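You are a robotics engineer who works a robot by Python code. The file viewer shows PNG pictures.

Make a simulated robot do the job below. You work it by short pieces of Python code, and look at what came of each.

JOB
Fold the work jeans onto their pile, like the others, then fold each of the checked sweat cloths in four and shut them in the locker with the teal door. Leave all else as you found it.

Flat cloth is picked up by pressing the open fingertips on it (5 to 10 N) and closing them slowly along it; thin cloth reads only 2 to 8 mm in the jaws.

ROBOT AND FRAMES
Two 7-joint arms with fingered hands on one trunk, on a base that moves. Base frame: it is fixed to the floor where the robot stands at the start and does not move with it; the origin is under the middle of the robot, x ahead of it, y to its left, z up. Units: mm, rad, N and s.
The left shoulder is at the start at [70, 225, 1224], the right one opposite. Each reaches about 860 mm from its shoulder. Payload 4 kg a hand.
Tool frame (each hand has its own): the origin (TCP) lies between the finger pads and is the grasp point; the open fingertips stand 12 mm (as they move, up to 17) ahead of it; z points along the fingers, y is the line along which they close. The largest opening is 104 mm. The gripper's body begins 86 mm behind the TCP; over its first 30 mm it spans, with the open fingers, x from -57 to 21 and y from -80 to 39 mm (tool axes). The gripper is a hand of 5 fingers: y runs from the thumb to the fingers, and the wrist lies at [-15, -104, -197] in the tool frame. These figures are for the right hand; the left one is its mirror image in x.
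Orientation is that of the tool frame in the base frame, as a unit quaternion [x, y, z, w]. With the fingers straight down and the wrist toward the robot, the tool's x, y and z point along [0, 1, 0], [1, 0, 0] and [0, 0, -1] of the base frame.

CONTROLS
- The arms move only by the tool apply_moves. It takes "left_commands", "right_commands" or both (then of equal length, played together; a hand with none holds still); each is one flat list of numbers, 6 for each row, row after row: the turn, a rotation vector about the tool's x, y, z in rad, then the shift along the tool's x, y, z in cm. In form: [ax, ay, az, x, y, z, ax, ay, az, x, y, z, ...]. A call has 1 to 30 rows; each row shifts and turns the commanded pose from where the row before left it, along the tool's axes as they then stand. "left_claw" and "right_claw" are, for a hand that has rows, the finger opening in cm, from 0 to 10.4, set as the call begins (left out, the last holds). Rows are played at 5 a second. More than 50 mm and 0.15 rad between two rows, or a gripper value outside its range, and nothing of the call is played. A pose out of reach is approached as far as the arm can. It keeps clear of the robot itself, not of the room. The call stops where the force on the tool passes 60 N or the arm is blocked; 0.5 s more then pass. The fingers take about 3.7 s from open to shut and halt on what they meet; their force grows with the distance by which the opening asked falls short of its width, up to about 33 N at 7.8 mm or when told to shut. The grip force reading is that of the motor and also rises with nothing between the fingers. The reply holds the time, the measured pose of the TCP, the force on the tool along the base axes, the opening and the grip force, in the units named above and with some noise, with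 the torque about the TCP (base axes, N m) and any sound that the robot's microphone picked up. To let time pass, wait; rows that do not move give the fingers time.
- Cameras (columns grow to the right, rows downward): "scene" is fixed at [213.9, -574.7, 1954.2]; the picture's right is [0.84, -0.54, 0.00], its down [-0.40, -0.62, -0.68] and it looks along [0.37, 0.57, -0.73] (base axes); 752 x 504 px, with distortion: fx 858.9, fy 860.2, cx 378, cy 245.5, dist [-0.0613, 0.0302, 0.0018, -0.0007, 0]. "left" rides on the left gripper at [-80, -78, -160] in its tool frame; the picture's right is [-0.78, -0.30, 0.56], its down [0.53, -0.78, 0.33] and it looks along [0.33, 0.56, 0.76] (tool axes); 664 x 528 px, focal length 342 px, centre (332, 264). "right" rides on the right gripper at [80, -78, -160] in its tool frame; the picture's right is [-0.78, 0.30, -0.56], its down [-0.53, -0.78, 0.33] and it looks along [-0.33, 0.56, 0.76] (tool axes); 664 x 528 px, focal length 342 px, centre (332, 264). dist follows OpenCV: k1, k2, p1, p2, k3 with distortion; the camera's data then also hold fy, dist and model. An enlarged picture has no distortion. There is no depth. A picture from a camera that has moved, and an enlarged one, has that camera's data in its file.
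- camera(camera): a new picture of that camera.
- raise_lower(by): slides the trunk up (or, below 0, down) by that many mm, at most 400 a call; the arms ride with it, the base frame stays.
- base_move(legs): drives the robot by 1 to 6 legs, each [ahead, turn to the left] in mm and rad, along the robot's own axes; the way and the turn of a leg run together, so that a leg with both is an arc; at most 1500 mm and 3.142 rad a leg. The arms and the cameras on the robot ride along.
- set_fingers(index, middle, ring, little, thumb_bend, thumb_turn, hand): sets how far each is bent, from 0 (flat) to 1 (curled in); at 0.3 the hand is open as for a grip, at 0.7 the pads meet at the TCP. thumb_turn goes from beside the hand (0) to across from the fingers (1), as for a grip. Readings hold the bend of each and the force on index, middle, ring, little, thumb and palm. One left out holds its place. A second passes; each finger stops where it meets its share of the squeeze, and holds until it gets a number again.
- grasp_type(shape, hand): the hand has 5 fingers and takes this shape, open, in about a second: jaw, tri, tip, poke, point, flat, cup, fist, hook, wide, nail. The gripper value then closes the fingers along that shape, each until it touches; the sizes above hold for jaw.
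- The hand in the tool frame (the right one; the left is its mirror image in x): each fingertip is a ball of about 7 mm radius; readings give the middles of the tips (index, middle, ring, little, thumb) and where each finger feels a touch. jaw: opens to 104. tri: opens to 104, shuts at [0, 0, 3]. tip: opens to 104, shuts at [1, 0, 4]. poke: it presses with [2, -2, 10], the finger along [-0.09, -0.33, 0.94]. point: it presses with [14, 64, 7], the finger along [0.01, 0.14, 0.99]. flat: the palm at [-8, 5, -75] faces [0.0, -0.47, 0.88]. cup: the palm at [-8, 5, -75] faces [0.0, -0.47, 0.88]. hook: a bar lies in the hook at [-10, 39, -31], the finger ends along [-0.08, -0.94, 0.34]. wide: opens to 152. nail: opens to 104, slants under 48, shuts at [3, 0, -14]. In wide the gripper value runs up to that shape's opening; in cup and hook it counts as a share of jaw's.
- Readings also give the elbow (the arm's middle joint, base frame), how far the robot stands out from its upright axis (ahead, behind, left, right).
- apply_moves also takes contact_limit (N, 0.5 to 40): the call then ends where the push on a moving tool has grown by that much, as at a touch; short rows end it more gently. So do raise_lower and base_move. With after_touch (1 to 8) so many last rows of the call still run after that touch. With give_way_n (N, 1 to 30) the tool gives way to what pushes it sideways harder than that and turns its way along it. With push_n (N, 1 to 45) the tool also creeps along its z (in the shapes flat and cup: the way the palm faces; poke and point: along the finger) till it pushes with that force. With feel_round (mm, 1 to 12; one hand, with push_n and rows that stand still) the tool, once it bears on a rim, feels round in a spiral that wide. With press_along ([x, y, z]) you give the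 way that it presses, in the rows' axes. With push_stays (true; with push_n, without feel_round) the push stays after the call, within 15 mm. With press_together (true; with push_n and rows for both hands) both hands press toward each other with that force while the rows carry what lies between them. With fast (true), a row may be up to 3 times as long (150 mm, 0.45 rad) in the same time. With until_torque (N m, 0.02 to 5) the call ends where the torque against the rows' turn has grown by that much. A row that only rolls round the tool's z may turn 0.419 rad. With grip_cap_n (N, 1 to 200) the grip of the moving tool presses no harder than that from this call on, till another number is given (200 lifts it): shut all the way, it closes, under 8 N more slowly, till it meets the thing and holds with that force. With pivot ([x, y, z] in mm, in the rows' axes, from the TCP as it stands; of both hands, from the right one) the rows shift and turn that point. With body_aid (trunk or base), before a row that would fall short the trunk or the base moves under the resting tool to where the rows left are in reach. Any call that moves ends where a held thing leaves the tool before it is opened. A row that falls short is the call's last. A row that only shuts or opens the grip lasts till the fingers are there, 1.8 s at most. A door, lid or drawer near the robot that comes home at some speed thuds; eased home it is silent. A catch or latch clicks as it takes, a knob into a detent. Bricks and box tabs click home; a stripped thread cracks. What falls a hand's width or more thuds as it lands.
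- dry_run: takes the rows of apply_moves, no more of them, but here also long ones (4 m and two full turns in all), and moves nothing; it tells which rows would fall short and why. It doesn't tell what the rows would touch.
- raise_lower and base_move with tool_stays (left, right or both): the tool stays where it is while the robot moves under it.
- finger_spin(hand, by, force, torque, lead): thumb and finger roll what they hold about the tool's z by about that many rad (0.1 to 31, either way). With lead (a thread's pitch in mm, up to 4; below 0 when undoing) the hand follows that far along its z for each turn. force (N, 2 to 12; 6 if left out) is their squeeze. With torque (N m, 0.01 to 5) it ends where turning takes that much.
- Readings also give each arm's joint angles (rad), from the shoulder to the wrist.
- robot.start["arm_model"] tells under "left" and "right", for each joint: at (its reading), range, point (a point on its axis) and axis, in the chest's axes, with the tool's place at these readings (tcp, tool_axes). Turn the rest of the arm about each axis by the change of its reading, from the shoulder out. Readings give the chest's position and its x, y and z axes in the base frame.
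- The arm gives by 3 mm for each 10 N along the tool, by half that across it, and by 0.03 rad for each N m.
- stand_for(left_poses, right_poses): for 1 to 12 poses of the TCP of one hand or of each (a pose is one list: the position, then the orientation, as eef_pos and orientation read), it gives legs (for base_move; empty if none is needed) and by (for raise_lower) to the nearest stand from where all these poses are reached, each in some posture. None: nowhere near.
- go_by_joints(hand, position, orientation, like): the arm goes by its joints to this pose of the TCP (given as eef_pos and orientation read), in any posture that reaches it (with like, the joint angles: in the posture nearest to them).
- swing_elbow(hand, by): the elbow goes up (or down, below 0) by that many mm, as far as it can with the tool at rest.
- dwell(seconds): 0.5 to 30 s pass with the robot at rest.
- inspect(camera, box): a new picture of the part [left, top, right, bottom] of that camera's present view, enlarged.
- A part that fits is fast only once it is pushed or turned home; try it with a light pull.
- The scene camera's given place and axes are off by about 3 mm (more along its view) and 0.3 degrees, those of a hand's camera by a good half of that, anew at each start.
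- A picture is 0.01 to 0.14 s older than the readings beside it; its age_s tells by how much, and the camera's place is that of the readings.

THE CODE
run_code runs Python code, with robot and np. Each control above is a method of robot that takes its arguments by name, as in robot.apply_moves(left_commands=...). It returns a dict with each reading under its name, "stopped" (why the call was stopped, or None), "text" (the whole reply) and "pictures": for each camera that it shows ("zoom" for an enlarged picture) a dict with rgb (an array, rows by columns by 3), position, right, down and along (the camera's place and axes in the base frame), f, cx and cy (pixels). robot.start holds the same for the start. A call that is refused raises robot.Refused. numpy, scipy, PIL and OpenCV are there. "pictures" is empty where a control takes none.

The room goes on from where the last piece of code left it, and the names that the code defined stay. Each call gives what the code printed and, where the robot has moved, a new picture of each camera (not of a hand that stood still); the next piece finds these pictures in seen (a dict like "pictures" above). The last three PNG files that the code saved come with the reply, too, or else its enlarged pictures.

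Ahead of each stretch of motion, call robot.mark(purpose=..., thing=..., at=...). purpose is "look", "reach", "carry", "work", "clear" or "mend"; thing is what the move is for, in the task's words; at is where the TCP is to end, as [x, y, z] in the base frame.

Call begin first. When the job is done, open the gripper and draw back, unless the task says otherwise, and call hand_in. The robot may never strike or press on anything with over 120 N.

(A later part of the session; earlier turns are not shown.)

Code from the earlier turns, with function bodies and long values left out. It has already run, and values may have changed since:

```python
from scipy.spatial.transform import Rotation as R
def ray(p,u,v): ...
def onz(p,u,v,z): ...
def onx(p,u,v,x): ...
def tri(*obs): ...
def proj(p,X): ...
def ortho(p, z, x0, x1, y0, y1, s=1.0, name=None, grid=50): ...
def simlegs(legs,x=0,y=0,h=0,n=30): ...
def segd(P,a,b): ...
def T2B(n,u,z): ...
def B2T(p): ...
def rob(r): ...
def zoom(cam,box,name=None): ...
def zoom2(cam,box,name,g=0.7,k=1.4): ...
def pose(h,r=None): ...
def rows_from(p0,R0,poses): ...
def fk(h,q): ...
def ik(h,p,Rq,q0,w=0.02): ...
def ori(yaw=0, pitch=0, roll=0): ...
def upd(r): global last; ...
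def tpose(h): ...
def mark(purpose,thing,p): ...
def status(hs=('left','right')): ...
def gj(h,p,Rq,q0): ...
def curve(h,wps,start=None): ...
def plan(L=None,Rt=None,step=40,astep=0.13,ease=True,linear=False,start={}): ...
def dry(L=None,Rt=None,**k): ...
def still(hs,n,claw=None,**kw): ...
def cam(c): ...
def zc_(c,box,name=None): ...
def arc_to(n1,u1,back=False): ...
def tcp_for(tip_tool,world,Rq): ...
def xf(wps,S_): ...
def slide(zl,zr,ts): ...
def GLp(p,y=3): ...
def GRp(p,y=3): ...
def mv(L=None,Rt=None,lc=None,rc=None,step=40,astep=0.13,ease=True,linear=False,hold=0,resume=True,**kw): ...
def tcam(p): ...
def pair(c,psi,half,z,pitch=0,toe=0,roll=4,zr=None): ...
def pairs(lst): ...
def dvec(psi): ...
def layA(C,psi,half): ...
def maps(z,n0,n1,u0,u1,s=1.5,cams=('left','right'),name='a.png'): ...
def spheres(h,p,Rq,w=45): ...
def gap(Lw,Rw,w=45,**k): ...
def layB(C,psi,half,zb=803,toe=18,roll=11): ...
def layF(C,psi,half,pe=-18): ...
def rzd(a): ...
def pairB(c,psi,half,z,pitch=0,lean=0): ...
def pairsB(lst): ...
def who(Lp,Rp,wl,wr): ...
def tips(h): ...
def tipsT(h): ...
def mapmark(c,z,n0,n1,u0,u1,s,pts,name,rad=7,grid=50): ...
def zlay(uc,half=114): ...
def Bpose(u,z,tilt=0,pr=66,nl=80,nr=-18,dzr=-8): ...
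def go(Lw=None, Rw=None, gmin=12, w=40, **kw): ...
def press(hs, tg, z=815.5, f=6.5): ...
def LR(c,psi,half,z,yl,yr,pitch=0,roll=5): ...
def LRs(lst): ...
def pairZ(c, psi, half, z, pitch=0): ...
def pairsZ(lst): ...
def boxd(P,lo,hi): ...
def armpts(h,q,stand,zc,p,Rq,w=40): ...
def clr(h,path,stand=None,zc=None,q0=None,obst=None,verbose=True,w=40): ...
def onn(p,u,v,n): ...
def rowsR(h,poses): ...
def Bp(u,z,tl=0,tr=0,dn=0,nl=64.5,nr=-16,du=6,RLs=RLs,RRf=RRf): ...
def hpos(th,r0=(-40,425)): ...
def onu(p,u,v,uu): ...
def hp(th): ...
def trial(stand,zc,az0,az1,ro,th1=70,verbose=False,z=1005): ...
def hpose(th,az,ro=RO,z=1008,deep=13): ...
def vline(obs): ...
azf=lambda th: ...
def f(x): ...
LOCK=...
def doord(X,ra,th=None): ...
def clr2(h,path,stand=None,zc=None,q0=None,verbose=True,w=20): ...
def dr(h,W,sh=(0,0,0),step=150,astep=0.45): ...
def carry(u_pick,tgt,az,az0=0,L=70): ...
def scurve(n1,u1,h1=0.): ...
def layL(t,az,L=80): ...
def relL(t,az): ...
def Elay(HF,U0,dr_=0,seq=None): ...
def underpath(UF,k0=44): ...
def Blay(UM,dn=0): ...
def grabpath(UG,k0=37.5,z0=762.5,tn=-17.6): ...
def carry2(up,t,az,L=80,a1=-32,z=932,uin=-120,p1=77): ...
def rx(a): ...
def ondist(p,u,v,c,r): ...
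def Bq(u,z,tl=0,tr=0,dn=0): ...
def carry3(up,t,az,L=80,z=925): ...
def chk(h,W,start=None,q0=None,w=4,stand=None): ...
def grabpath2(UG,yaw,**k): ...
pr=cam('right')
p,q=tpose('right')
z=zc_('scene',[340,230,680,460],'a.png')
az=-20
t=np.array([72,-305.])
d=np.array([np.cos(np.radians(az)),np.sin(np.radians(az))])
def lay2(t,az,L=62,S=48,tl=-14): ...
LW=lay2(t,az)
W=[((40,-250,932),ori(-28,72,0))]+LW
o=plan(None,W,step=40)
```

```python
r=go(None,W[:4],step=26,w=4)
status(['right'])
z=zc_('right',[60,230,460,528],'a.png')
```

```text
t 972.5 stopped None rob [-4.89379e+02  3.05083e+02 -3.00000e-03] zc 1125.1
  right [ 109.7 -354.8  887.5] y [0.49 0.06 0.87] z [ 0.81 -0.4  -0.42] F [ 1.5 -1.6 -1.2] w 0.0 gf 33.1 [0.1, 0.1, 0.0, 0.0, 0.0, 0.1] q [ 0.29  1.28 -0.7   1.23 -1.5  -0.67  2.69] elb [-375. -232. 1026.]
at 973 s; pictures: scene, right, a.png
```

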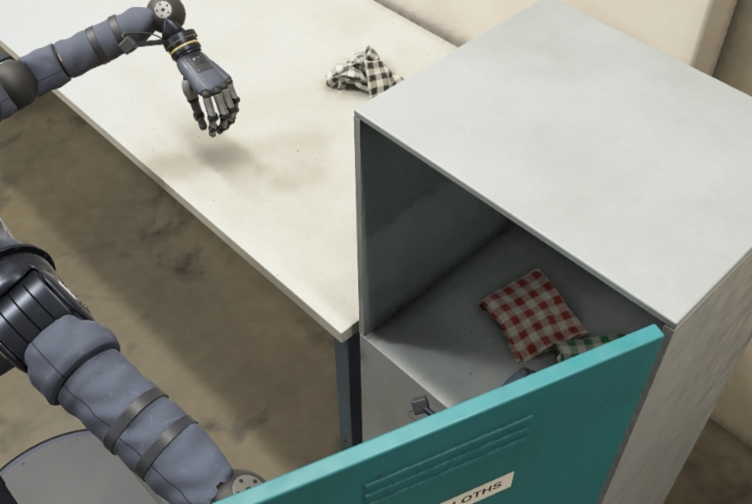

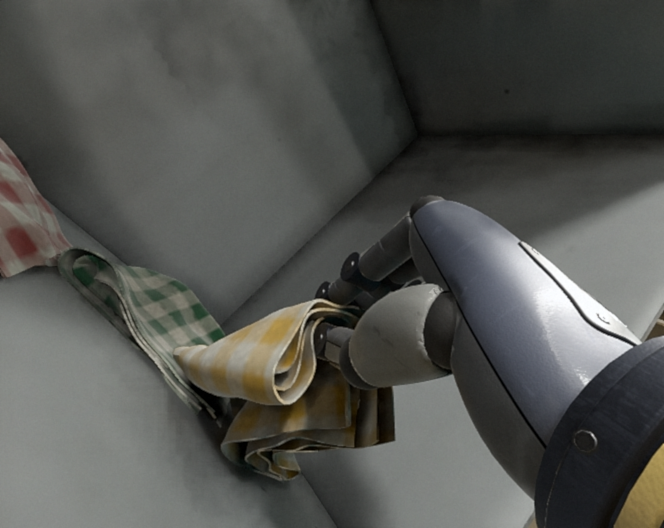

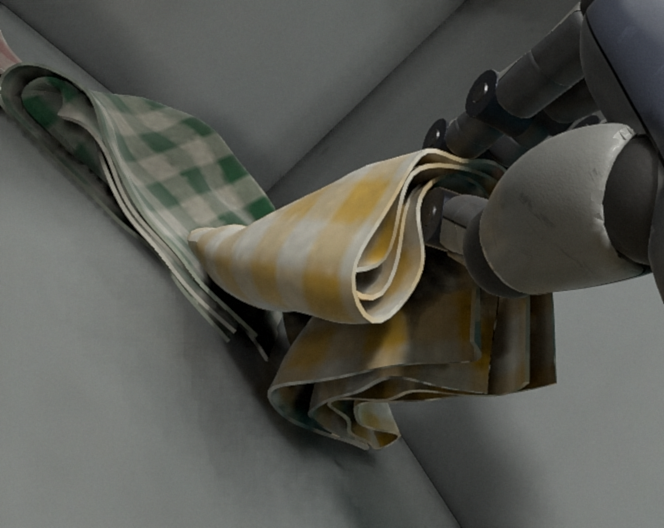

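```python
p,q=tpose('right')
for a in ((270,395),(300,432),(375,448),(398,435),(268,358),(228,338),(195,240)):
    X=onz(z,*a,803);print(a,X.round(),(R.from_euler('z',20,degrees=True).apply(X-p)).round())
z2=zc_('right',[200,380,330,500],'a.png')
```

```text
(270, 395) [ 123. -373.  803.] [ 18. -12. -84.]
(300, 432) [ 110. -382.  803.] [  9. -25. -84.]
(375, 448) [ 126. -440.  803.] [ 44. -75. -84.]
(398, 435) [ 149. -480.  803.] [  80. -104.  -84.]
(268, 358) [ 148. -384.  803.] [ 46. -14. -84.]
(228, 338) [ 146. -361.  803.] [ 36.   7. -84.]
(195, 240) [ 224. -367.  803.] [111.  27. -84.]
at 973 s; pictures: a.png
```

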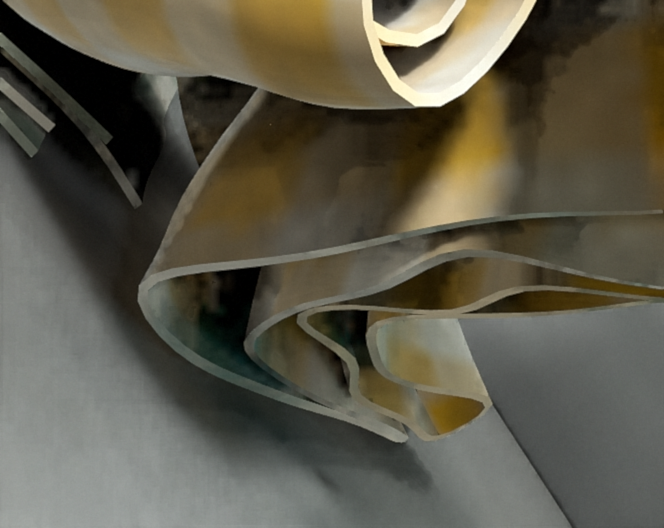

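```python
az=-18;t=np.array([72,-288.])
W=[((100,-334,870),R.from_rotvec(np.radians(-12)*np.r_[d,0])*ori(-20,59,0)),((89,-313,851),R.from_rotvec(np.radians(-8)*np.r_[d,0])*ori(-19,52,0)),((79,-297,835),R.from_rotvec(np.radians(-3)*np.r_[d,0])*ori(-18,45,0))]
chk('right',W+[((*t,824),ori(az,40,0))])
r=go(None,W,step=14,w=4)
status(['right'])
z=zc_('right',[60,230,460,528],'a.png')
```

```text
err 0.02 jlim 0.38 wall 91.0 floor 6.0 door 24.0 table 168.0
t 974.7 stopped None rob [-4.89379e+02  3.05083e+02 -3.00000e-03] zc 1125.4
  right [  78.6 -297.6  834.9] y [ 0.69 -0.18  0.7 ] z [ 0.66 -0.26 -0.71] F [ 1.  -0.9  0.1] w 0.0 gf 33.1 [0.0, 0.0, 0.0, 0.1, 0.0, 0.1] q [ 0.22  1.41 -0.76  1.53 -0.88 -0.55  2.37] elb [-393. -244. 1065.]
at 975 s; pictures: scene, right, a.png
```

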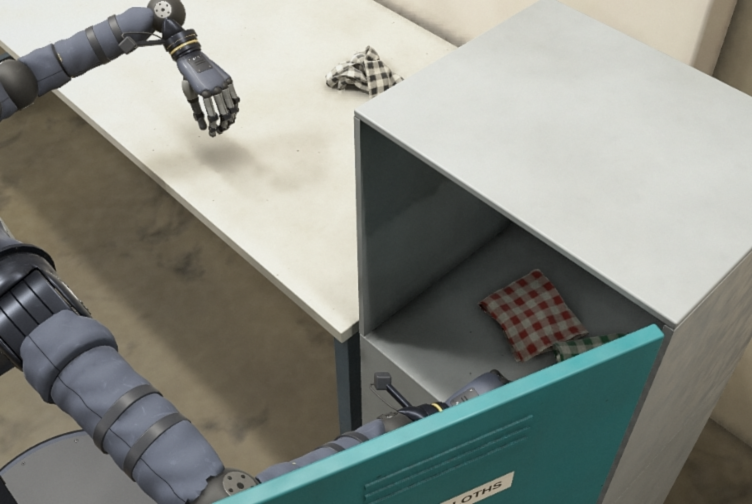

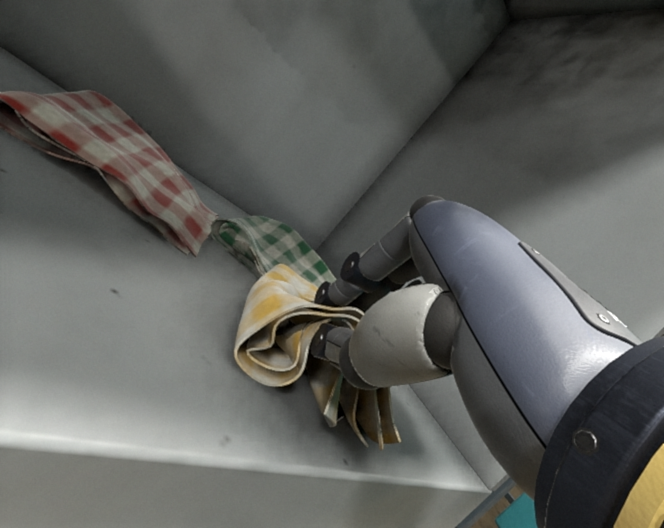

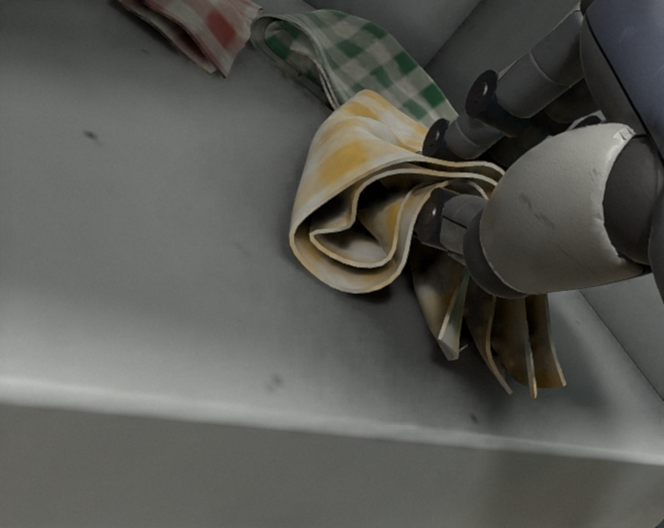

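```python
z2=zc_('right',[215,250,435,460],'a.png')
p,q=tpose('right');Rh=R.from_euler('z',18,degrees=True)
for a in ((350,292),(455,358),(512,392),(535,397),(566,385)):
    X=onz(z,*a,802);print(a,X.round(),Rh.apply(X-p).round())
for a,zz in (((365,90),812),((292,235),822),((255,25),815),((330,105),803)):
    X=onz(z,*a,zz);print(a,X.round(),Rh.apply(X-p).round())
print(tipsT('right').round())
```

```text
(350, 292) [  61. -279.  802.] [-22.  12. -33.]
(455, 358) [  45. -318.  802.] [-25. -30. -33.]
(512, 392) [  36. -342.  802.] [-26. -56. -33.]
(535, 397) [  36. -356.  802.] [-22. -69. -33.]
(566, 385) [  46. -387.  802.] [ -4. -95. -33.]
(365, 90) [ 230. -342.  812.] [158.   5. -23.]
(292, 235) [  49. -240.  822.] [-46.  45. -13.]
(255, 25) [ 217. -261.  815.] [120.  77. -20.]
(330, 105) [ 201. -313.  803.] [122.  23. -32.]
[[  87. -294.  834.]
 [  80. -310.  834.]
 [  70. -323.  837.]
 [  86. -343.  874.]
 [  76. -296.  827.]]
at 975 s; pictures: a.png
```

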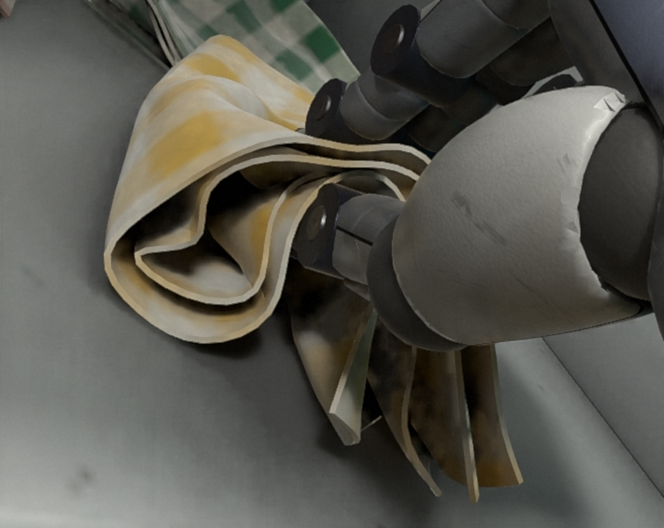

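```python
def tipd(a,az): 
    return R.from_rotvec(np.radians(a)*np.r_[np.cos(np.radians(az)),np.sin(np.radians(az)),0])
W=[((82,-305,837),tipd(-18,-18)*ori(-18,47,0)),((84,-315,832),tipd(-22,-18)*ori(-18,46,0))]
chk('right',W)
r=go(None,W,step=8,astep=0.08,w=4)
status(['right'])
z2=zc_('right',[200,240,440,470],'a.png')
```

```text
err 0.01 jlim 0.7 wall 125.0 floor 14.0 door 26.0 table 155.0
t 976.5 stopped None rob [-4.89379e+02  3.05083e+02 -3.00000e-03] zc 1125.4
  right [  84.5 -314.8  832.6] y [0.74 0.04 0.67] z [ 0.61 -0.47 -0.64] F [ 0.4 -0.7 -0.5] w 0.0 gf 33.3 [0.0, 0.1, 0.0, 0.1, 0.1, 0.0] q [ 0.27  1.37 -0.79  1.49 -0.89 -0.57  2.03] elb [-386. -240. 1052.]
at 976 s; pictures: scene, right, a.png
```

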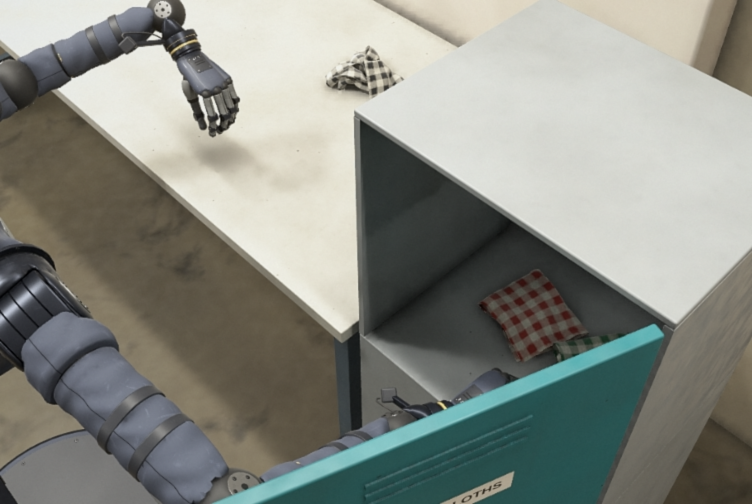

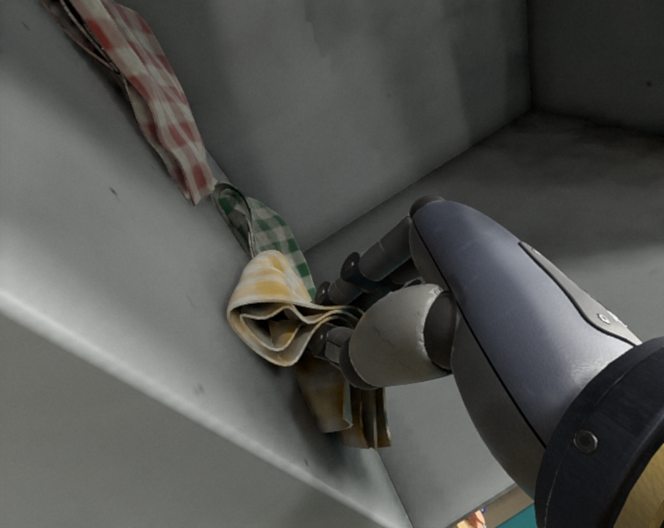

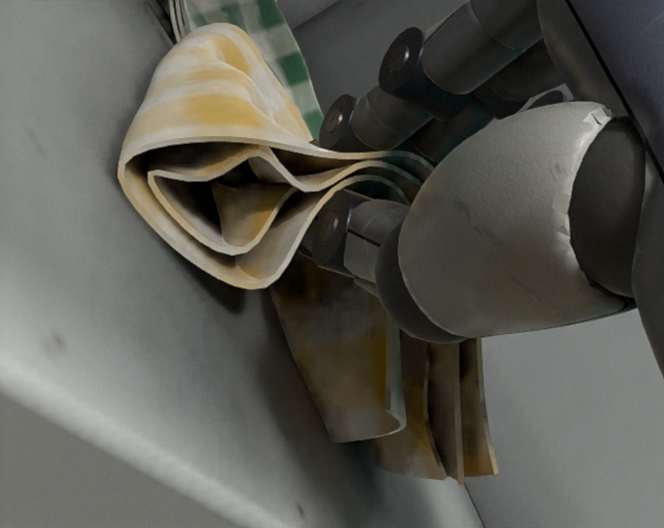

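```python
az=-18;t=np.array([84,-315.]);d=np.array([np.cos(np.radians(az)),np.sin(np.radians(az))])
W=[((*t,823.5),tipd(-17,az)*ori(az,40,0))]
REL=[((*p[:2],p[2]),tipd(-16+1.3*i,az)*q) for i,(p,q) in enumerate(relL(t,az))]+[((*(t-48*d),838),tipd(-3,az)*ori(az,32,0)),((*(t-58*d),842),tipd(-2,az)*ori(az,32,0))]
chk('right',W+REL[3:],w=30)
r=go(None,W,step=6,astep=0.06,w=4);status(['right'])
z2=zc_('right',[200,240,440,470],'a.png')
```

```text
err 0.03 jlim 0.78 wall 119.0 floor -2.0 door 13.0 table 159.0
t 977.8 stopped None rob [-4.89379e+02  3.05083e+02 -3.00000e-03] zc 1125.4
  right [  84.3 -314.8  823. ] y [ 0.79 -0.06  0.61] z [ 0.54 -0.41 -0.74] F [ 0.1 -0.1  0.1] w 0.0 gf 32.9 [0.1, 0.1, 0.0, 0.0, 0.0, 0.2] q [ 0.32  1.38 -0.8   1.49 -0.63 -0.5   1.9 ] elb [-383. -240. 1056.]
at 978 s; pictures: scene, right, a.png
```

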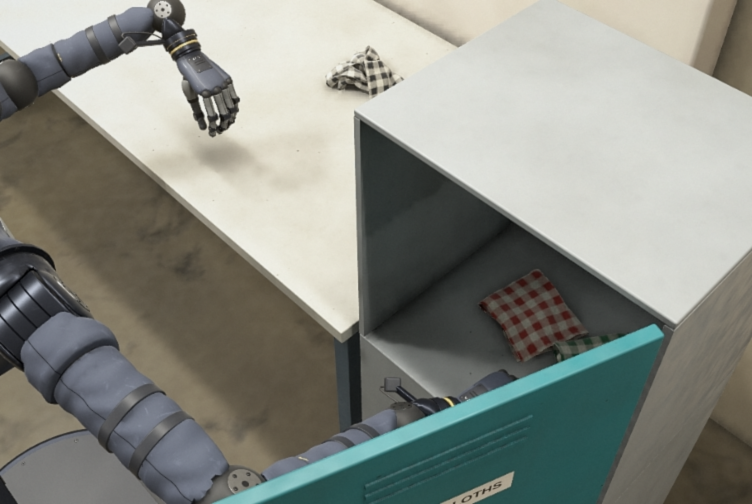

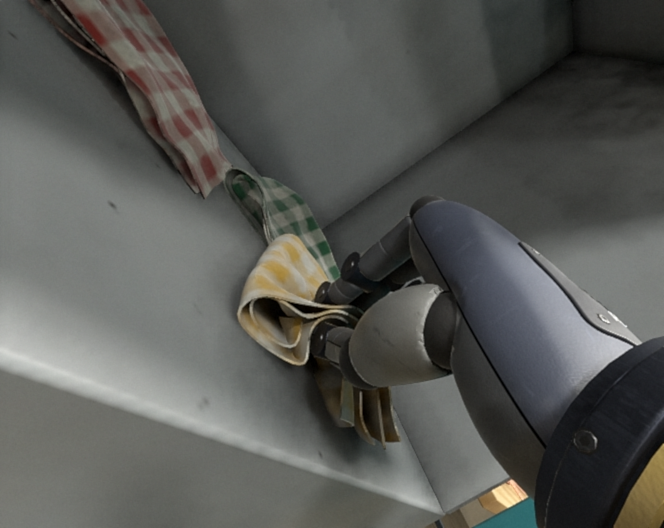

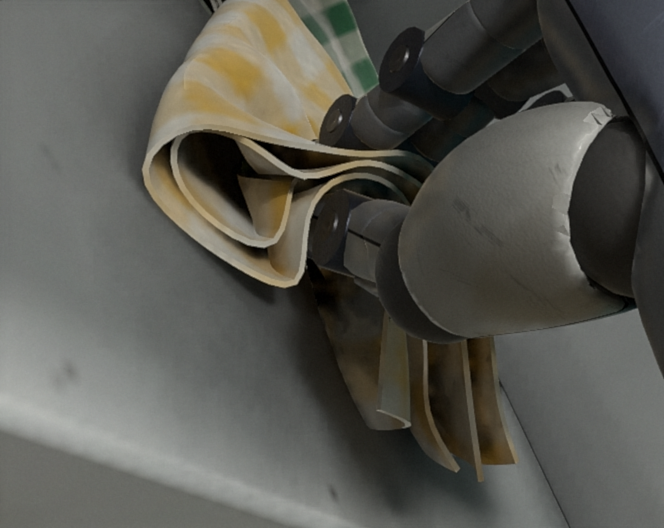

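```python
mark('clear','yellow sweat cloth',(*(t-48*d),840))
r=upd(robot.apply_moves(right_commands=rowsR('right',REL[:-1]),right_claw=4.2))
status(['right']);q,out=clr2('right',[tpose('right')],w=42)
z2=zc_('right',[140,180,420,450],'a.png')
```

```text
t 980.4 stopped None rob [-4.89379e+02  3.05083e+02 -3.00000e-03] zc 1125.4
  right [  37.6 -300.1  838.1] y [ 0.81 -0.24  0.53] z [ 0.49 -0.21 -0.85] F [-0.2 -0.5 -1.4] w 42.4 gf 0.2 [0.0, 0.0, 0.0, 0.0, 0.1, 0.0] q [ 0.27  1.6  -0.86  1.66 -0.46 -0.44  2.14] elb [-406. -250. 1124.]
[  38. -300.  838.] 0.0 0.0 [ 0.27  1.6  -0.86  1.67 -0.45 -0.44  2.13] elb [-407. -250. 1123.] wall 127 floor 11 door 15 table 203
at 980 s; pictures: scene, right, a.png
```

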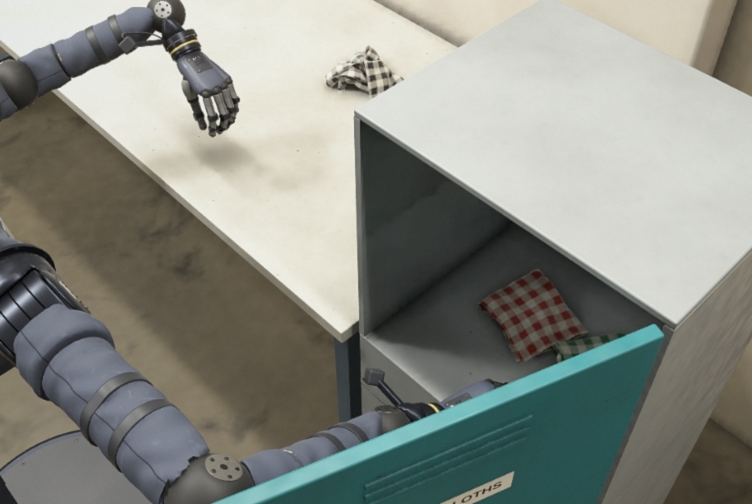

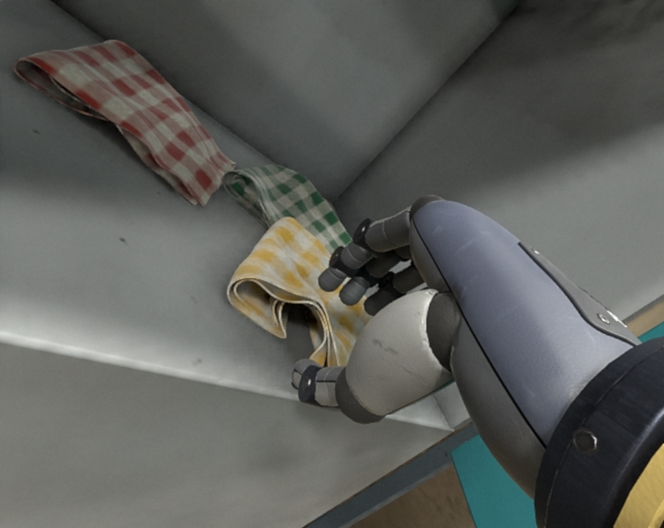

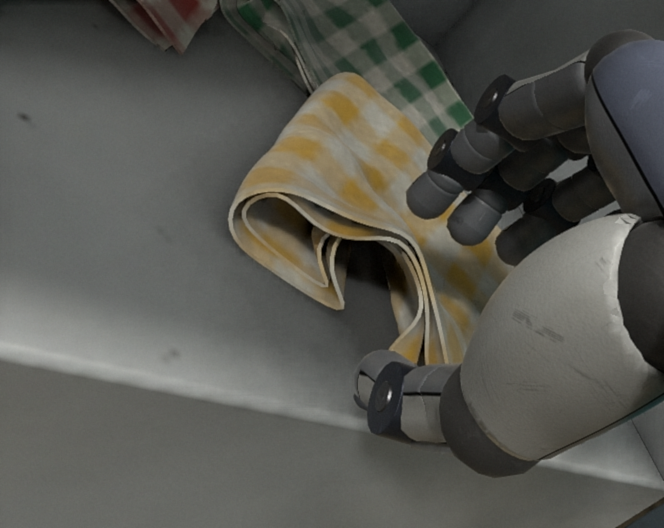

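```python
W=[((36,-298,862),ori(-18,33,0)),((58,-300,905),ori(-18,32,0))]
chk('right',W,w=42)
r=go(None,W,step=22,w=42);status(['right'])
z2=zc_('right',[120,200,460,528],'a.png')
maps(812,0,320,-470,-150,s=2,cams=('right',),name='b.png')
```

```text
err 0.04 jlim 0.8 wall 125.0 floor 23.0 door 13.0 table 212.0
t 981.7 stopped None rob [-4.89379e+02  3.05083e+02 -3.00000e-03] zc 1125.4
  right [  57.6 -299.5  904.3] y [ 0.8  -0.26  0.53] z [ 0.51 -0.16 -0.85] F [-0.4 -1.  -2. ] w 42.4 gf 0.0 [0.1, 0.0, 0.0, 0.0, 0.1, 0.0] q [ 0.23  1.68 -0.68  1.69 -0.16 -0.34  1.94] elb [-411. -249. 1152.]
at 982 s; pictures: scene, right, a.png, b.png
```

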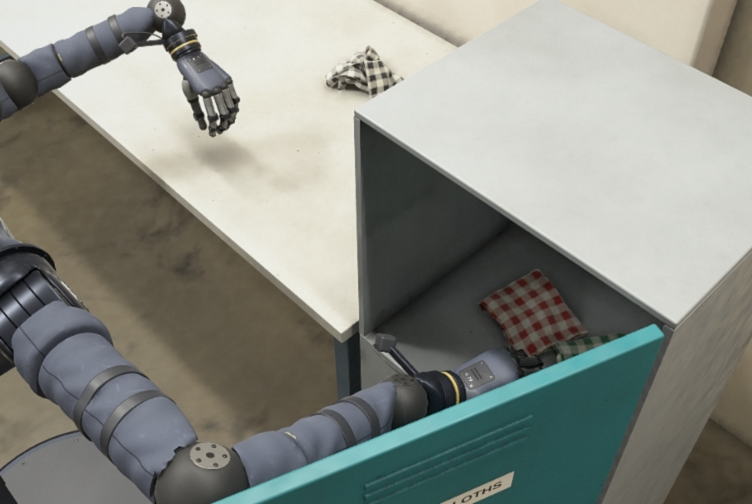

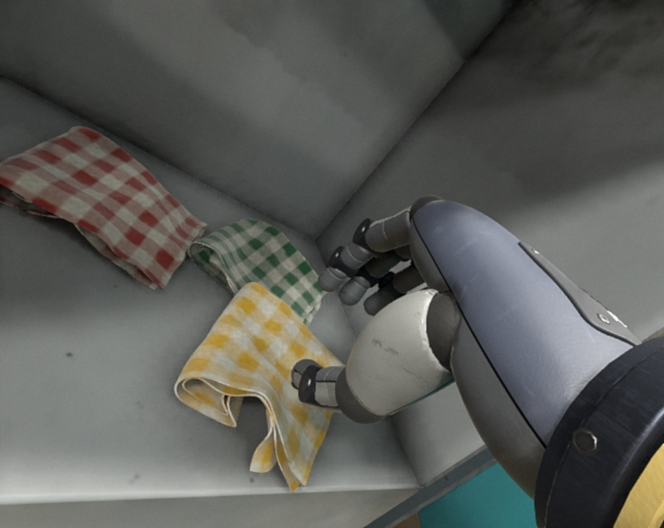

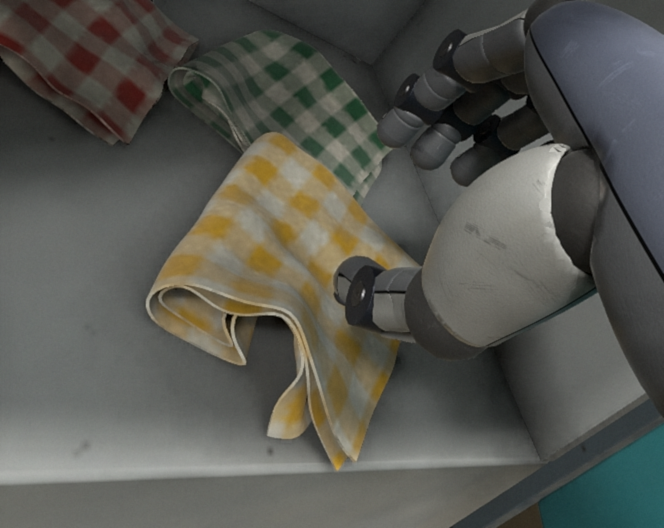

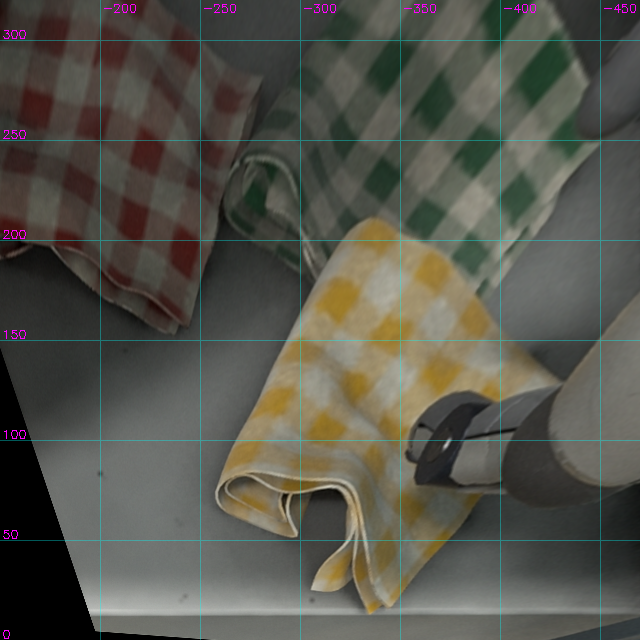

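```python
z3=zc_('right',[165,360,345,505],'a.png')
for nm,a,zz in (('corner',(340,468),802),('corner top',(356,460),806),('bag',(270,436),803),('bag2',(295,438),802),('kink',(243,363),802),('loop bot',(152,318),803),('loop top',(165,288),820),('FL',(272,135),822),('green NL',(170,78),812),('red NR',(120,143),803),('red FR',(197,40),806)):
    print(nm,onz(z2,*a,zz).round())
for a in ((0,484),(540,462)): print('sill',onz(z2,*a,801).round())
print(LOCK)
```

```text
corner [  18. -345.  802.]
corner top [  19. -351.  806.]
bag [  29. -313.  803.]
bag2 [  29. -325.  802.]
kink [  59. -304.  802.]
loop bot [  73. -264.  803.]
loop top [  74. -261.  820.]
FL [ 192. -322.  822.]
green NL [ 223. -263.  812.]
red NR [ 166. -243.  803.]
red FR [ 290. -284.  806.]
sill [  17. -225.  801.]
sill [  18. -487.  801.]
[([18, -33, 801], [425, -18, 1275]), ([18, -495, 0], [425, -18, 801]), ([18, -495, 1260], [425, -18, 1277]), ([18, -495, 801], [425, -480, 1275]), ([410, -495, 801], [425, -18, 1275])]
at 982 s; pictures: a.png
```

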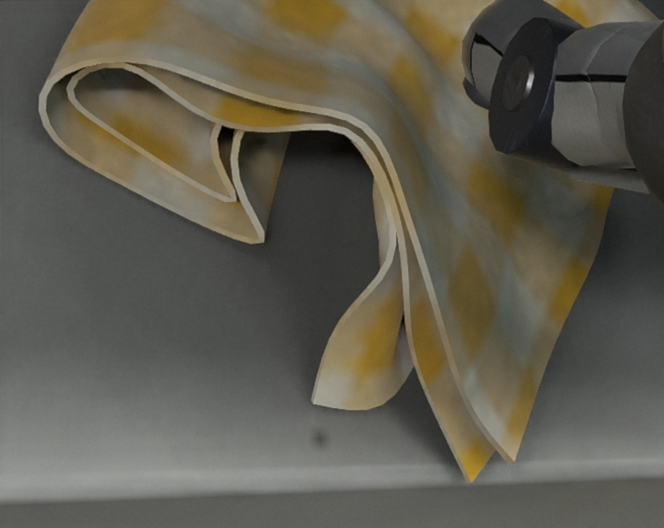

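```python
Rp0=ori(-27,1,4);P=(109,-301)
W=[((88,-300,890),ori(-23,16,2)),((107,-301,850),ori(-27,3,4)),((*P,832),Rp0)]
S1=[((88,-280,817),ori(-25,1,4)),((72,-258,817),ori(-22,1,4))];S2=[((121,-258,817),ori(-19,1,4))]
q,out=chk('right',W+S1+S2,w=42)
d_=dr('right',W+S1+S2,False) if False else None
o=plan(None,W+S1+S2,step=30);q,out=clr2('right',o['right'][1],w=42)
```

```text
err 0.1 jlim 0.86 wall 106.0 floor 4.0 door 16.0 table 225.0
[  65. -300.  903.] 0.1 0.0 [ 0.08  1.65 -0.47  1.66  0.19 -0.34  1.59] elb [-405. -250. 1144.] wall 124 floor 77 door 16 table 253
[  77. -300.  898.] 0.1 0.0 [ 0.3   1.5  -0.49  1.58  0.77 -0.5   0.9 ] elb [-395. -249. 1099.] wall 120 floor 74 door 21 table 261
[  89. -300.  889.] 0.0 0.0 [ 0.48  1.37 -0.51  1.48  0.93 -0.71  0.64] elb [-370. -241. 1066.] wall 117 floor 69 door 36 table 269
[ 100. -301.  871.] 0.0 0.0 [ 0.62  1.24 -0.54  1.34  0.99 -0.86  0.5 ] elb [-340. -229. 1041.] wall 112 floor 54 door 57 table 272
[ 108. -301.  846.] 0.0 0.0 [ 0.72  1.14 -0.57  1.19  1.01 -0.96  0.42] elb [-311. -216. 1026.] wall 108 floor 32 door 80 table 268
[ 102. -295.  823.] 0.0 0.0 [ 0.69  1.13 -0.58  1.18  1.02 -0.94  0.4 ] elb [-312. -214. 1019.] wall 114 floor 9 door 81 table 250
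[  84. -274.  817.] 0.0 0.0 [ 0.59  1.2  -0.57  1.32  1.03 -0.91  0.49] elb [-335. -224. 1027.] wall 119 floor 4 door 64 table 233
[  79. -258.  817.] 0.0 0.0 [ 0.56  1.22 -0.58  1.38  1.06 -0.89  0.47] elb [-342. -227. 1030.] wall 105 floor 4 door 59 table 225
[ 107. -258.  817.] 0.0 0.0 [ 0.67  1.12 -0.6   1.25  1.05 -0.93  0.35] elb [-313. -213. 1016.] wall 107 floor 4 door 82 table 226
[ 121. -258.  817.] 0.0 0.0 [ 0.73  1.07 -0.61  1.18  1.05 -0.94  0.31] elb [-298. -205. 1011.] wall 107 floor 4 door 95 table 226
at 982 s; pictures: none, as the robot has not moved
```

```python
mark('mend','yellow sweat cloth',(*P,817))
r=go(None,W,step=24,w=42)
status(['right'])
z2=zc_('right',[140,180,440,480],'b.png')
r=press(['right'],{'right':(P,Rp0)},z=820,f=5)
status(['right']);print(tipsT('right').round())
z2=zc_('right',[140,180,440,480],'a.png')
```

```text
t 983.4 stopped None rob [-4.89379e+02  3.05083e+02 -3.00000e-03] zc 1125.4
  right [ 109.3 -301.5  831.6] y [ 0.89 -0.45  0.02] z [ 0.04  0.05 -1.  ] F [-0.6  0.7 -0.8] w 42.4 gf 0.2 [0.0, 0.0, 0.1, 0.0, 0.0, 0.0] q [ 0.68  1.06 -0.44  1.14  0.94 -1.02  0.35] elb [-300. -203. 1006.]
t 984.9 stopped None rob [-4.89379e+02  3.05083e+02 -3.00000e-03] zc 1125.5
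  right [ 109.2 -300.8  816.9] y [ 0.89 -0.46  0.02] z [ 0.05  0.05 -1.  ] F [-1.5  0.6  2.6] w 42.6 gf 0.1 [0.0, 0.0, 0.0, 0.0, 0.0, 0.0] q [ 0.65  1.05 -0.44  1.13  0.93 -0.98  0.36] elb [-302. -202. 1000.]
[[ 136. -308.  814.]
 [ 129. -323.  814.]
 [ 122. -339.  816.]
 [ 116. -353.  828.]
 [  85. -288.  813.]]
at 985 s; pictures: scene, right, b.png, a.png
```

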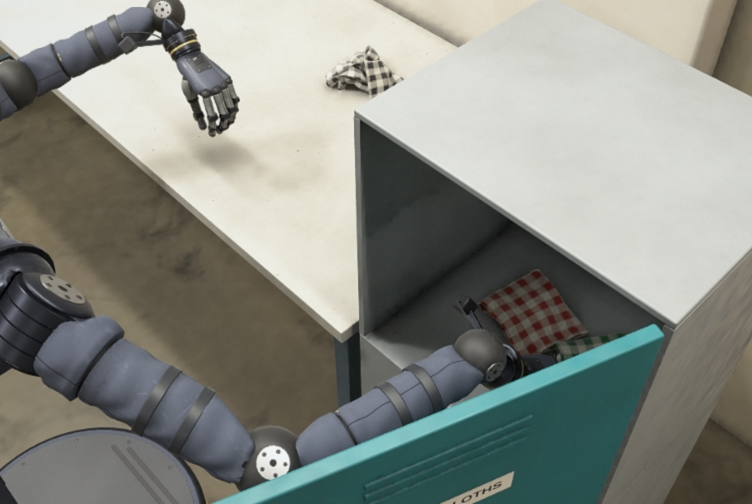

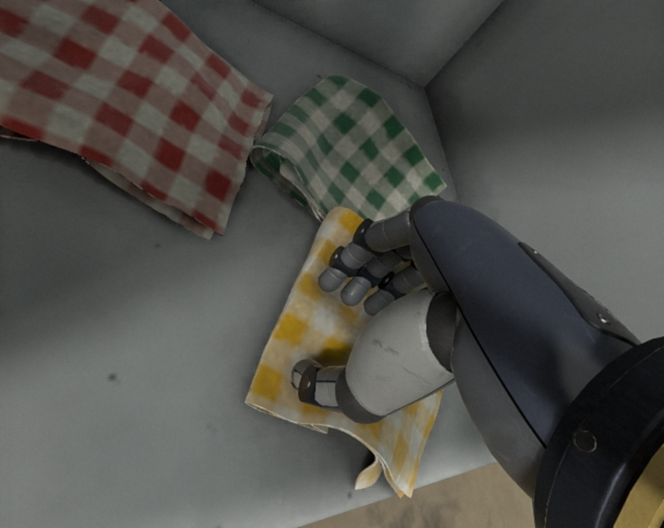

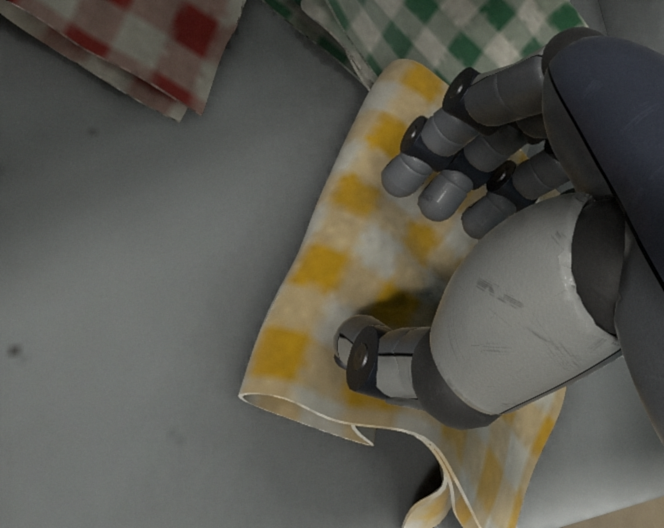

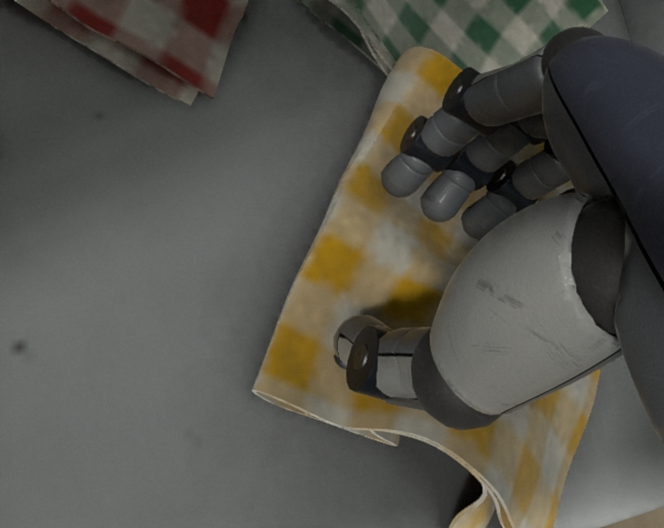

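```python
zz=tpose('right')[0][2]
mark('mend','yellow sweat cloth',(72,-258,zz))
r=mv(None,[((92,-278,zz),ori(-25,1,4)),((72,-258,zz),ori(-22,1,4))],step=8,push_n=5)
status(['right'])
z2=zc_('right',[180,200,520,528],'a.png')
```

```text
t 987.3 stopped None rob [-4.89379e+02  3.05083e+02 -3.00000e-03] zc 1125.4
  right [  72.5 -258.8  816.9] y [ 0.93 -0.38  0.02] z [ 0.05  0.05 -1.  ] F [ 0.4 -0.1  5.4] w 42.8 gf 0.0 [0.1, 0.0, 0.1, 0.0, 0.0, 0.0] q [ 0.43  1.18 -0.39  1.41  0.99 -0.94  0.47] elb [-349. -222. 1014.]
at 987 s; pictures: scene, right, a.png
```

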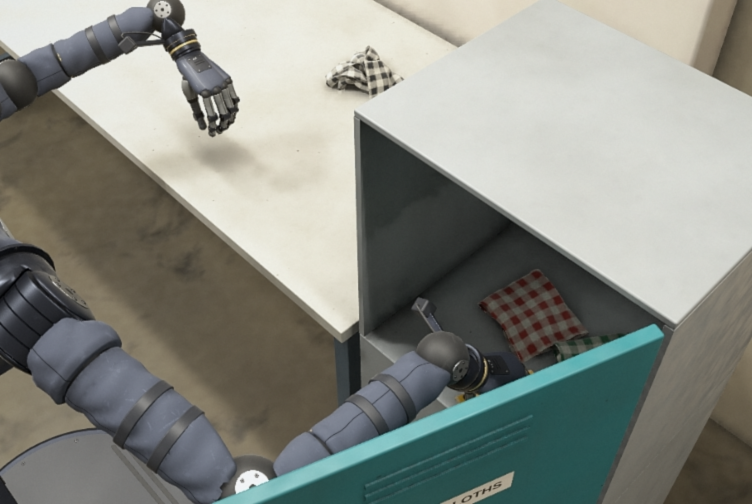

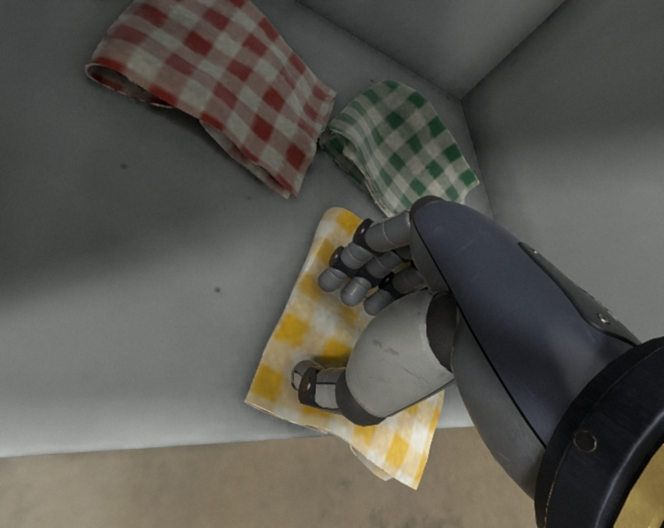

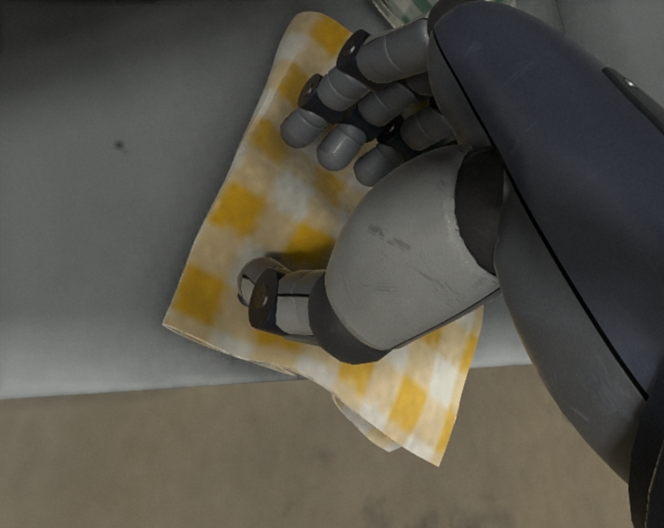

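```python
z3=zc_('right',[240,365,440,505],'a.png')
maps(806,-50,230,-420,-180,s=2.4,cams=('right',),name='b.png')
```

```text
at 987 s; pictures: a.png, b.png
```

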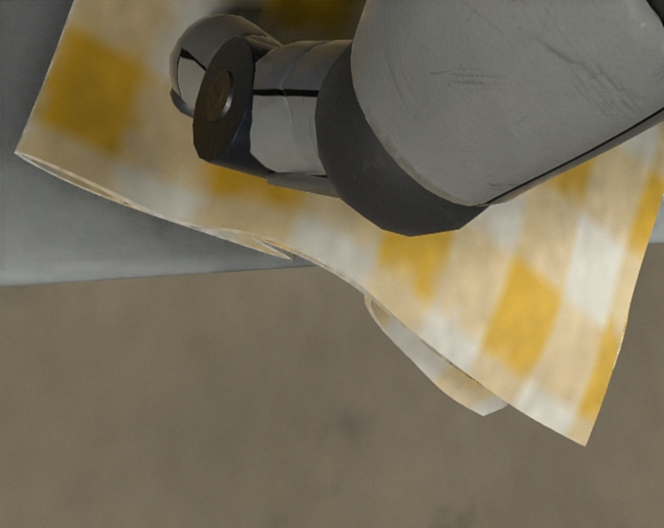

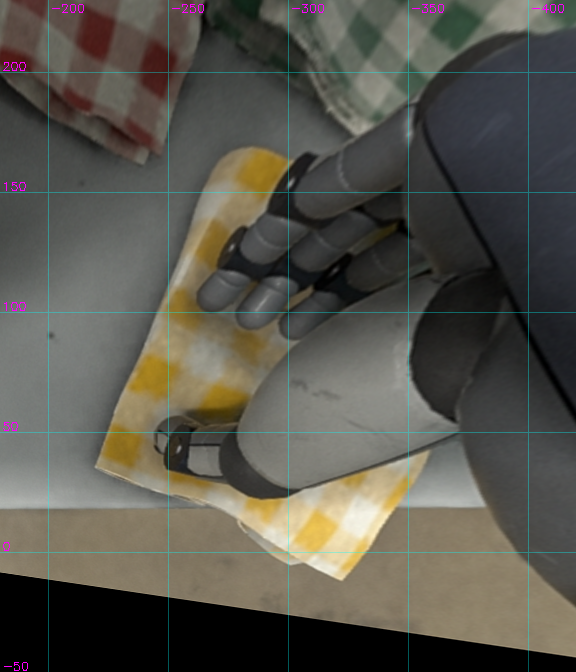

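```python
mark('mend','yellow sweat cloth',(70,-332,817))
W=[((72,-260,842),ori(-22,1,4)),((71,-295,858),ori(-26,1,4))]
chk('right',W+[((70,-332,830),ori(-31,1,4)),((70,-332,817),ori(-31,1,4)),((113,-328,817),ori(-30,1,4))],w=42)
r=go(None,W,step=18,w=42);status(['right'])
z3=zc_('right',[120,220,440,528],'a.png')
maps(806,-50,230,-420,-180,s=2.4,cams=('right',),name='b.png')
```

```text
err 0.01 jlim 0.96 wall 77.0 floor 4.0 door 57.0 table 233.0
t 988.7 stopped None rob [-4.89379e+02  3.05083e+02 -3.00000e-03] zc 1125.4
  right [  70.7 -295.3  854. ] y [ 0.9  -0.44  0.  ] z [ 0.04  0.07 -1.  ] F [-1.1  0.8 -1.9] w 40.5 gf 0.0 [0.0, 0.0, 0.1, 0.0, 0.1, 0.1] q [ 0.52  1.21 -0.36  1.33  1.04 -1.03  0.41] elb [-343. -226. 1027.]
at 989 s; pictures: scene, right, a.png, b.png
```

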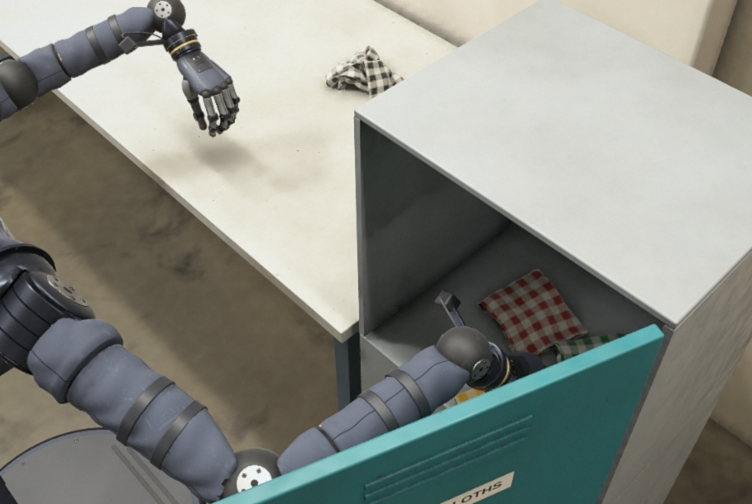

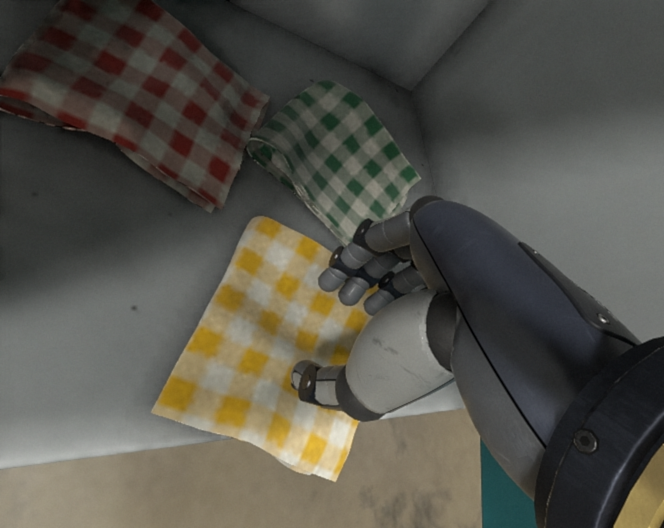

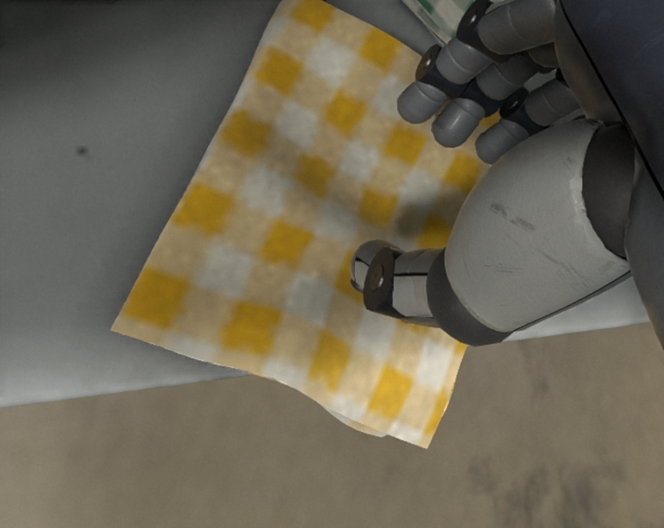

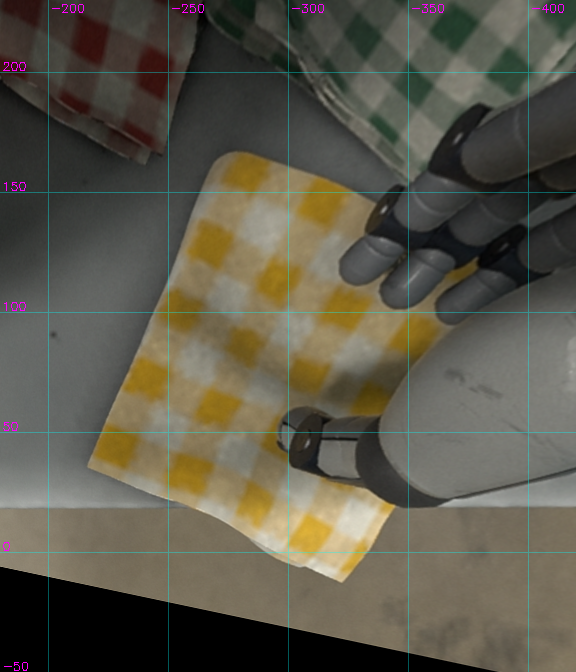

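```python
P=(68,-334);Rp0=ori(-29,1,4)
r=go(None,[((69,-324,846),ori(-28,1,4)),((*P,830),Rp0)],rc=42,step=16,w=42)
r=press(['right'],{'right':(P,Rp0)},z=819,f=5)
zz=tpose('right')[0][2];status(['right'])
mark('mend','yellow sweat cloth',(110,-340,zz))
r=mv(None,[((110,-340,zz),ori(-27,1,4))],step=8,push_n=5)
status(['right'])
z3=zc_('right',[100,150,480,528],'a.png')
maps(806,-20,260,-440,-180,s=2.2,cams=('right',),name='b.png')
```

```text
t 991.9 stopped None rob [-4.89379e+02  3.05083e+02 -3.00000e-03] zc 1125.5
  right [  67.6 -334.1  816. ] y [ 0.87 -0.48  0.02] z [ 0.05  0.05 -1.  ] F [-1.5  0.3  2.9] w 41.5 gf 0.0 [0.0, 0.0, 0.0, 0.1, 0.0, 0.0] q [ 0.49  1.16 -0.36  1.18  1.03 -0.92  0.35] elb [-339. -220. 1014.]
t 993.9 stopped None rob [-4.89379e+02  3.05083e+02 -3.00000e-03] zc 1125.4
  right [ 110.3 -339.8  816. ] y [ 0.89 -0.46  0.02] z [ 0.05  0.05 -1.  ] F [-3.   1.   5.1] w 41.0 gf 0.0 [0.0, 0.1, 0.0, 0.0, 0.0, 0.0] q [ 0.74  1.01 -0.42  0.93  0.98 -0.95  0.16] elb [-285. -195. 1003.]
at 994 s; pictures: scene, right, a.png, b.png
```

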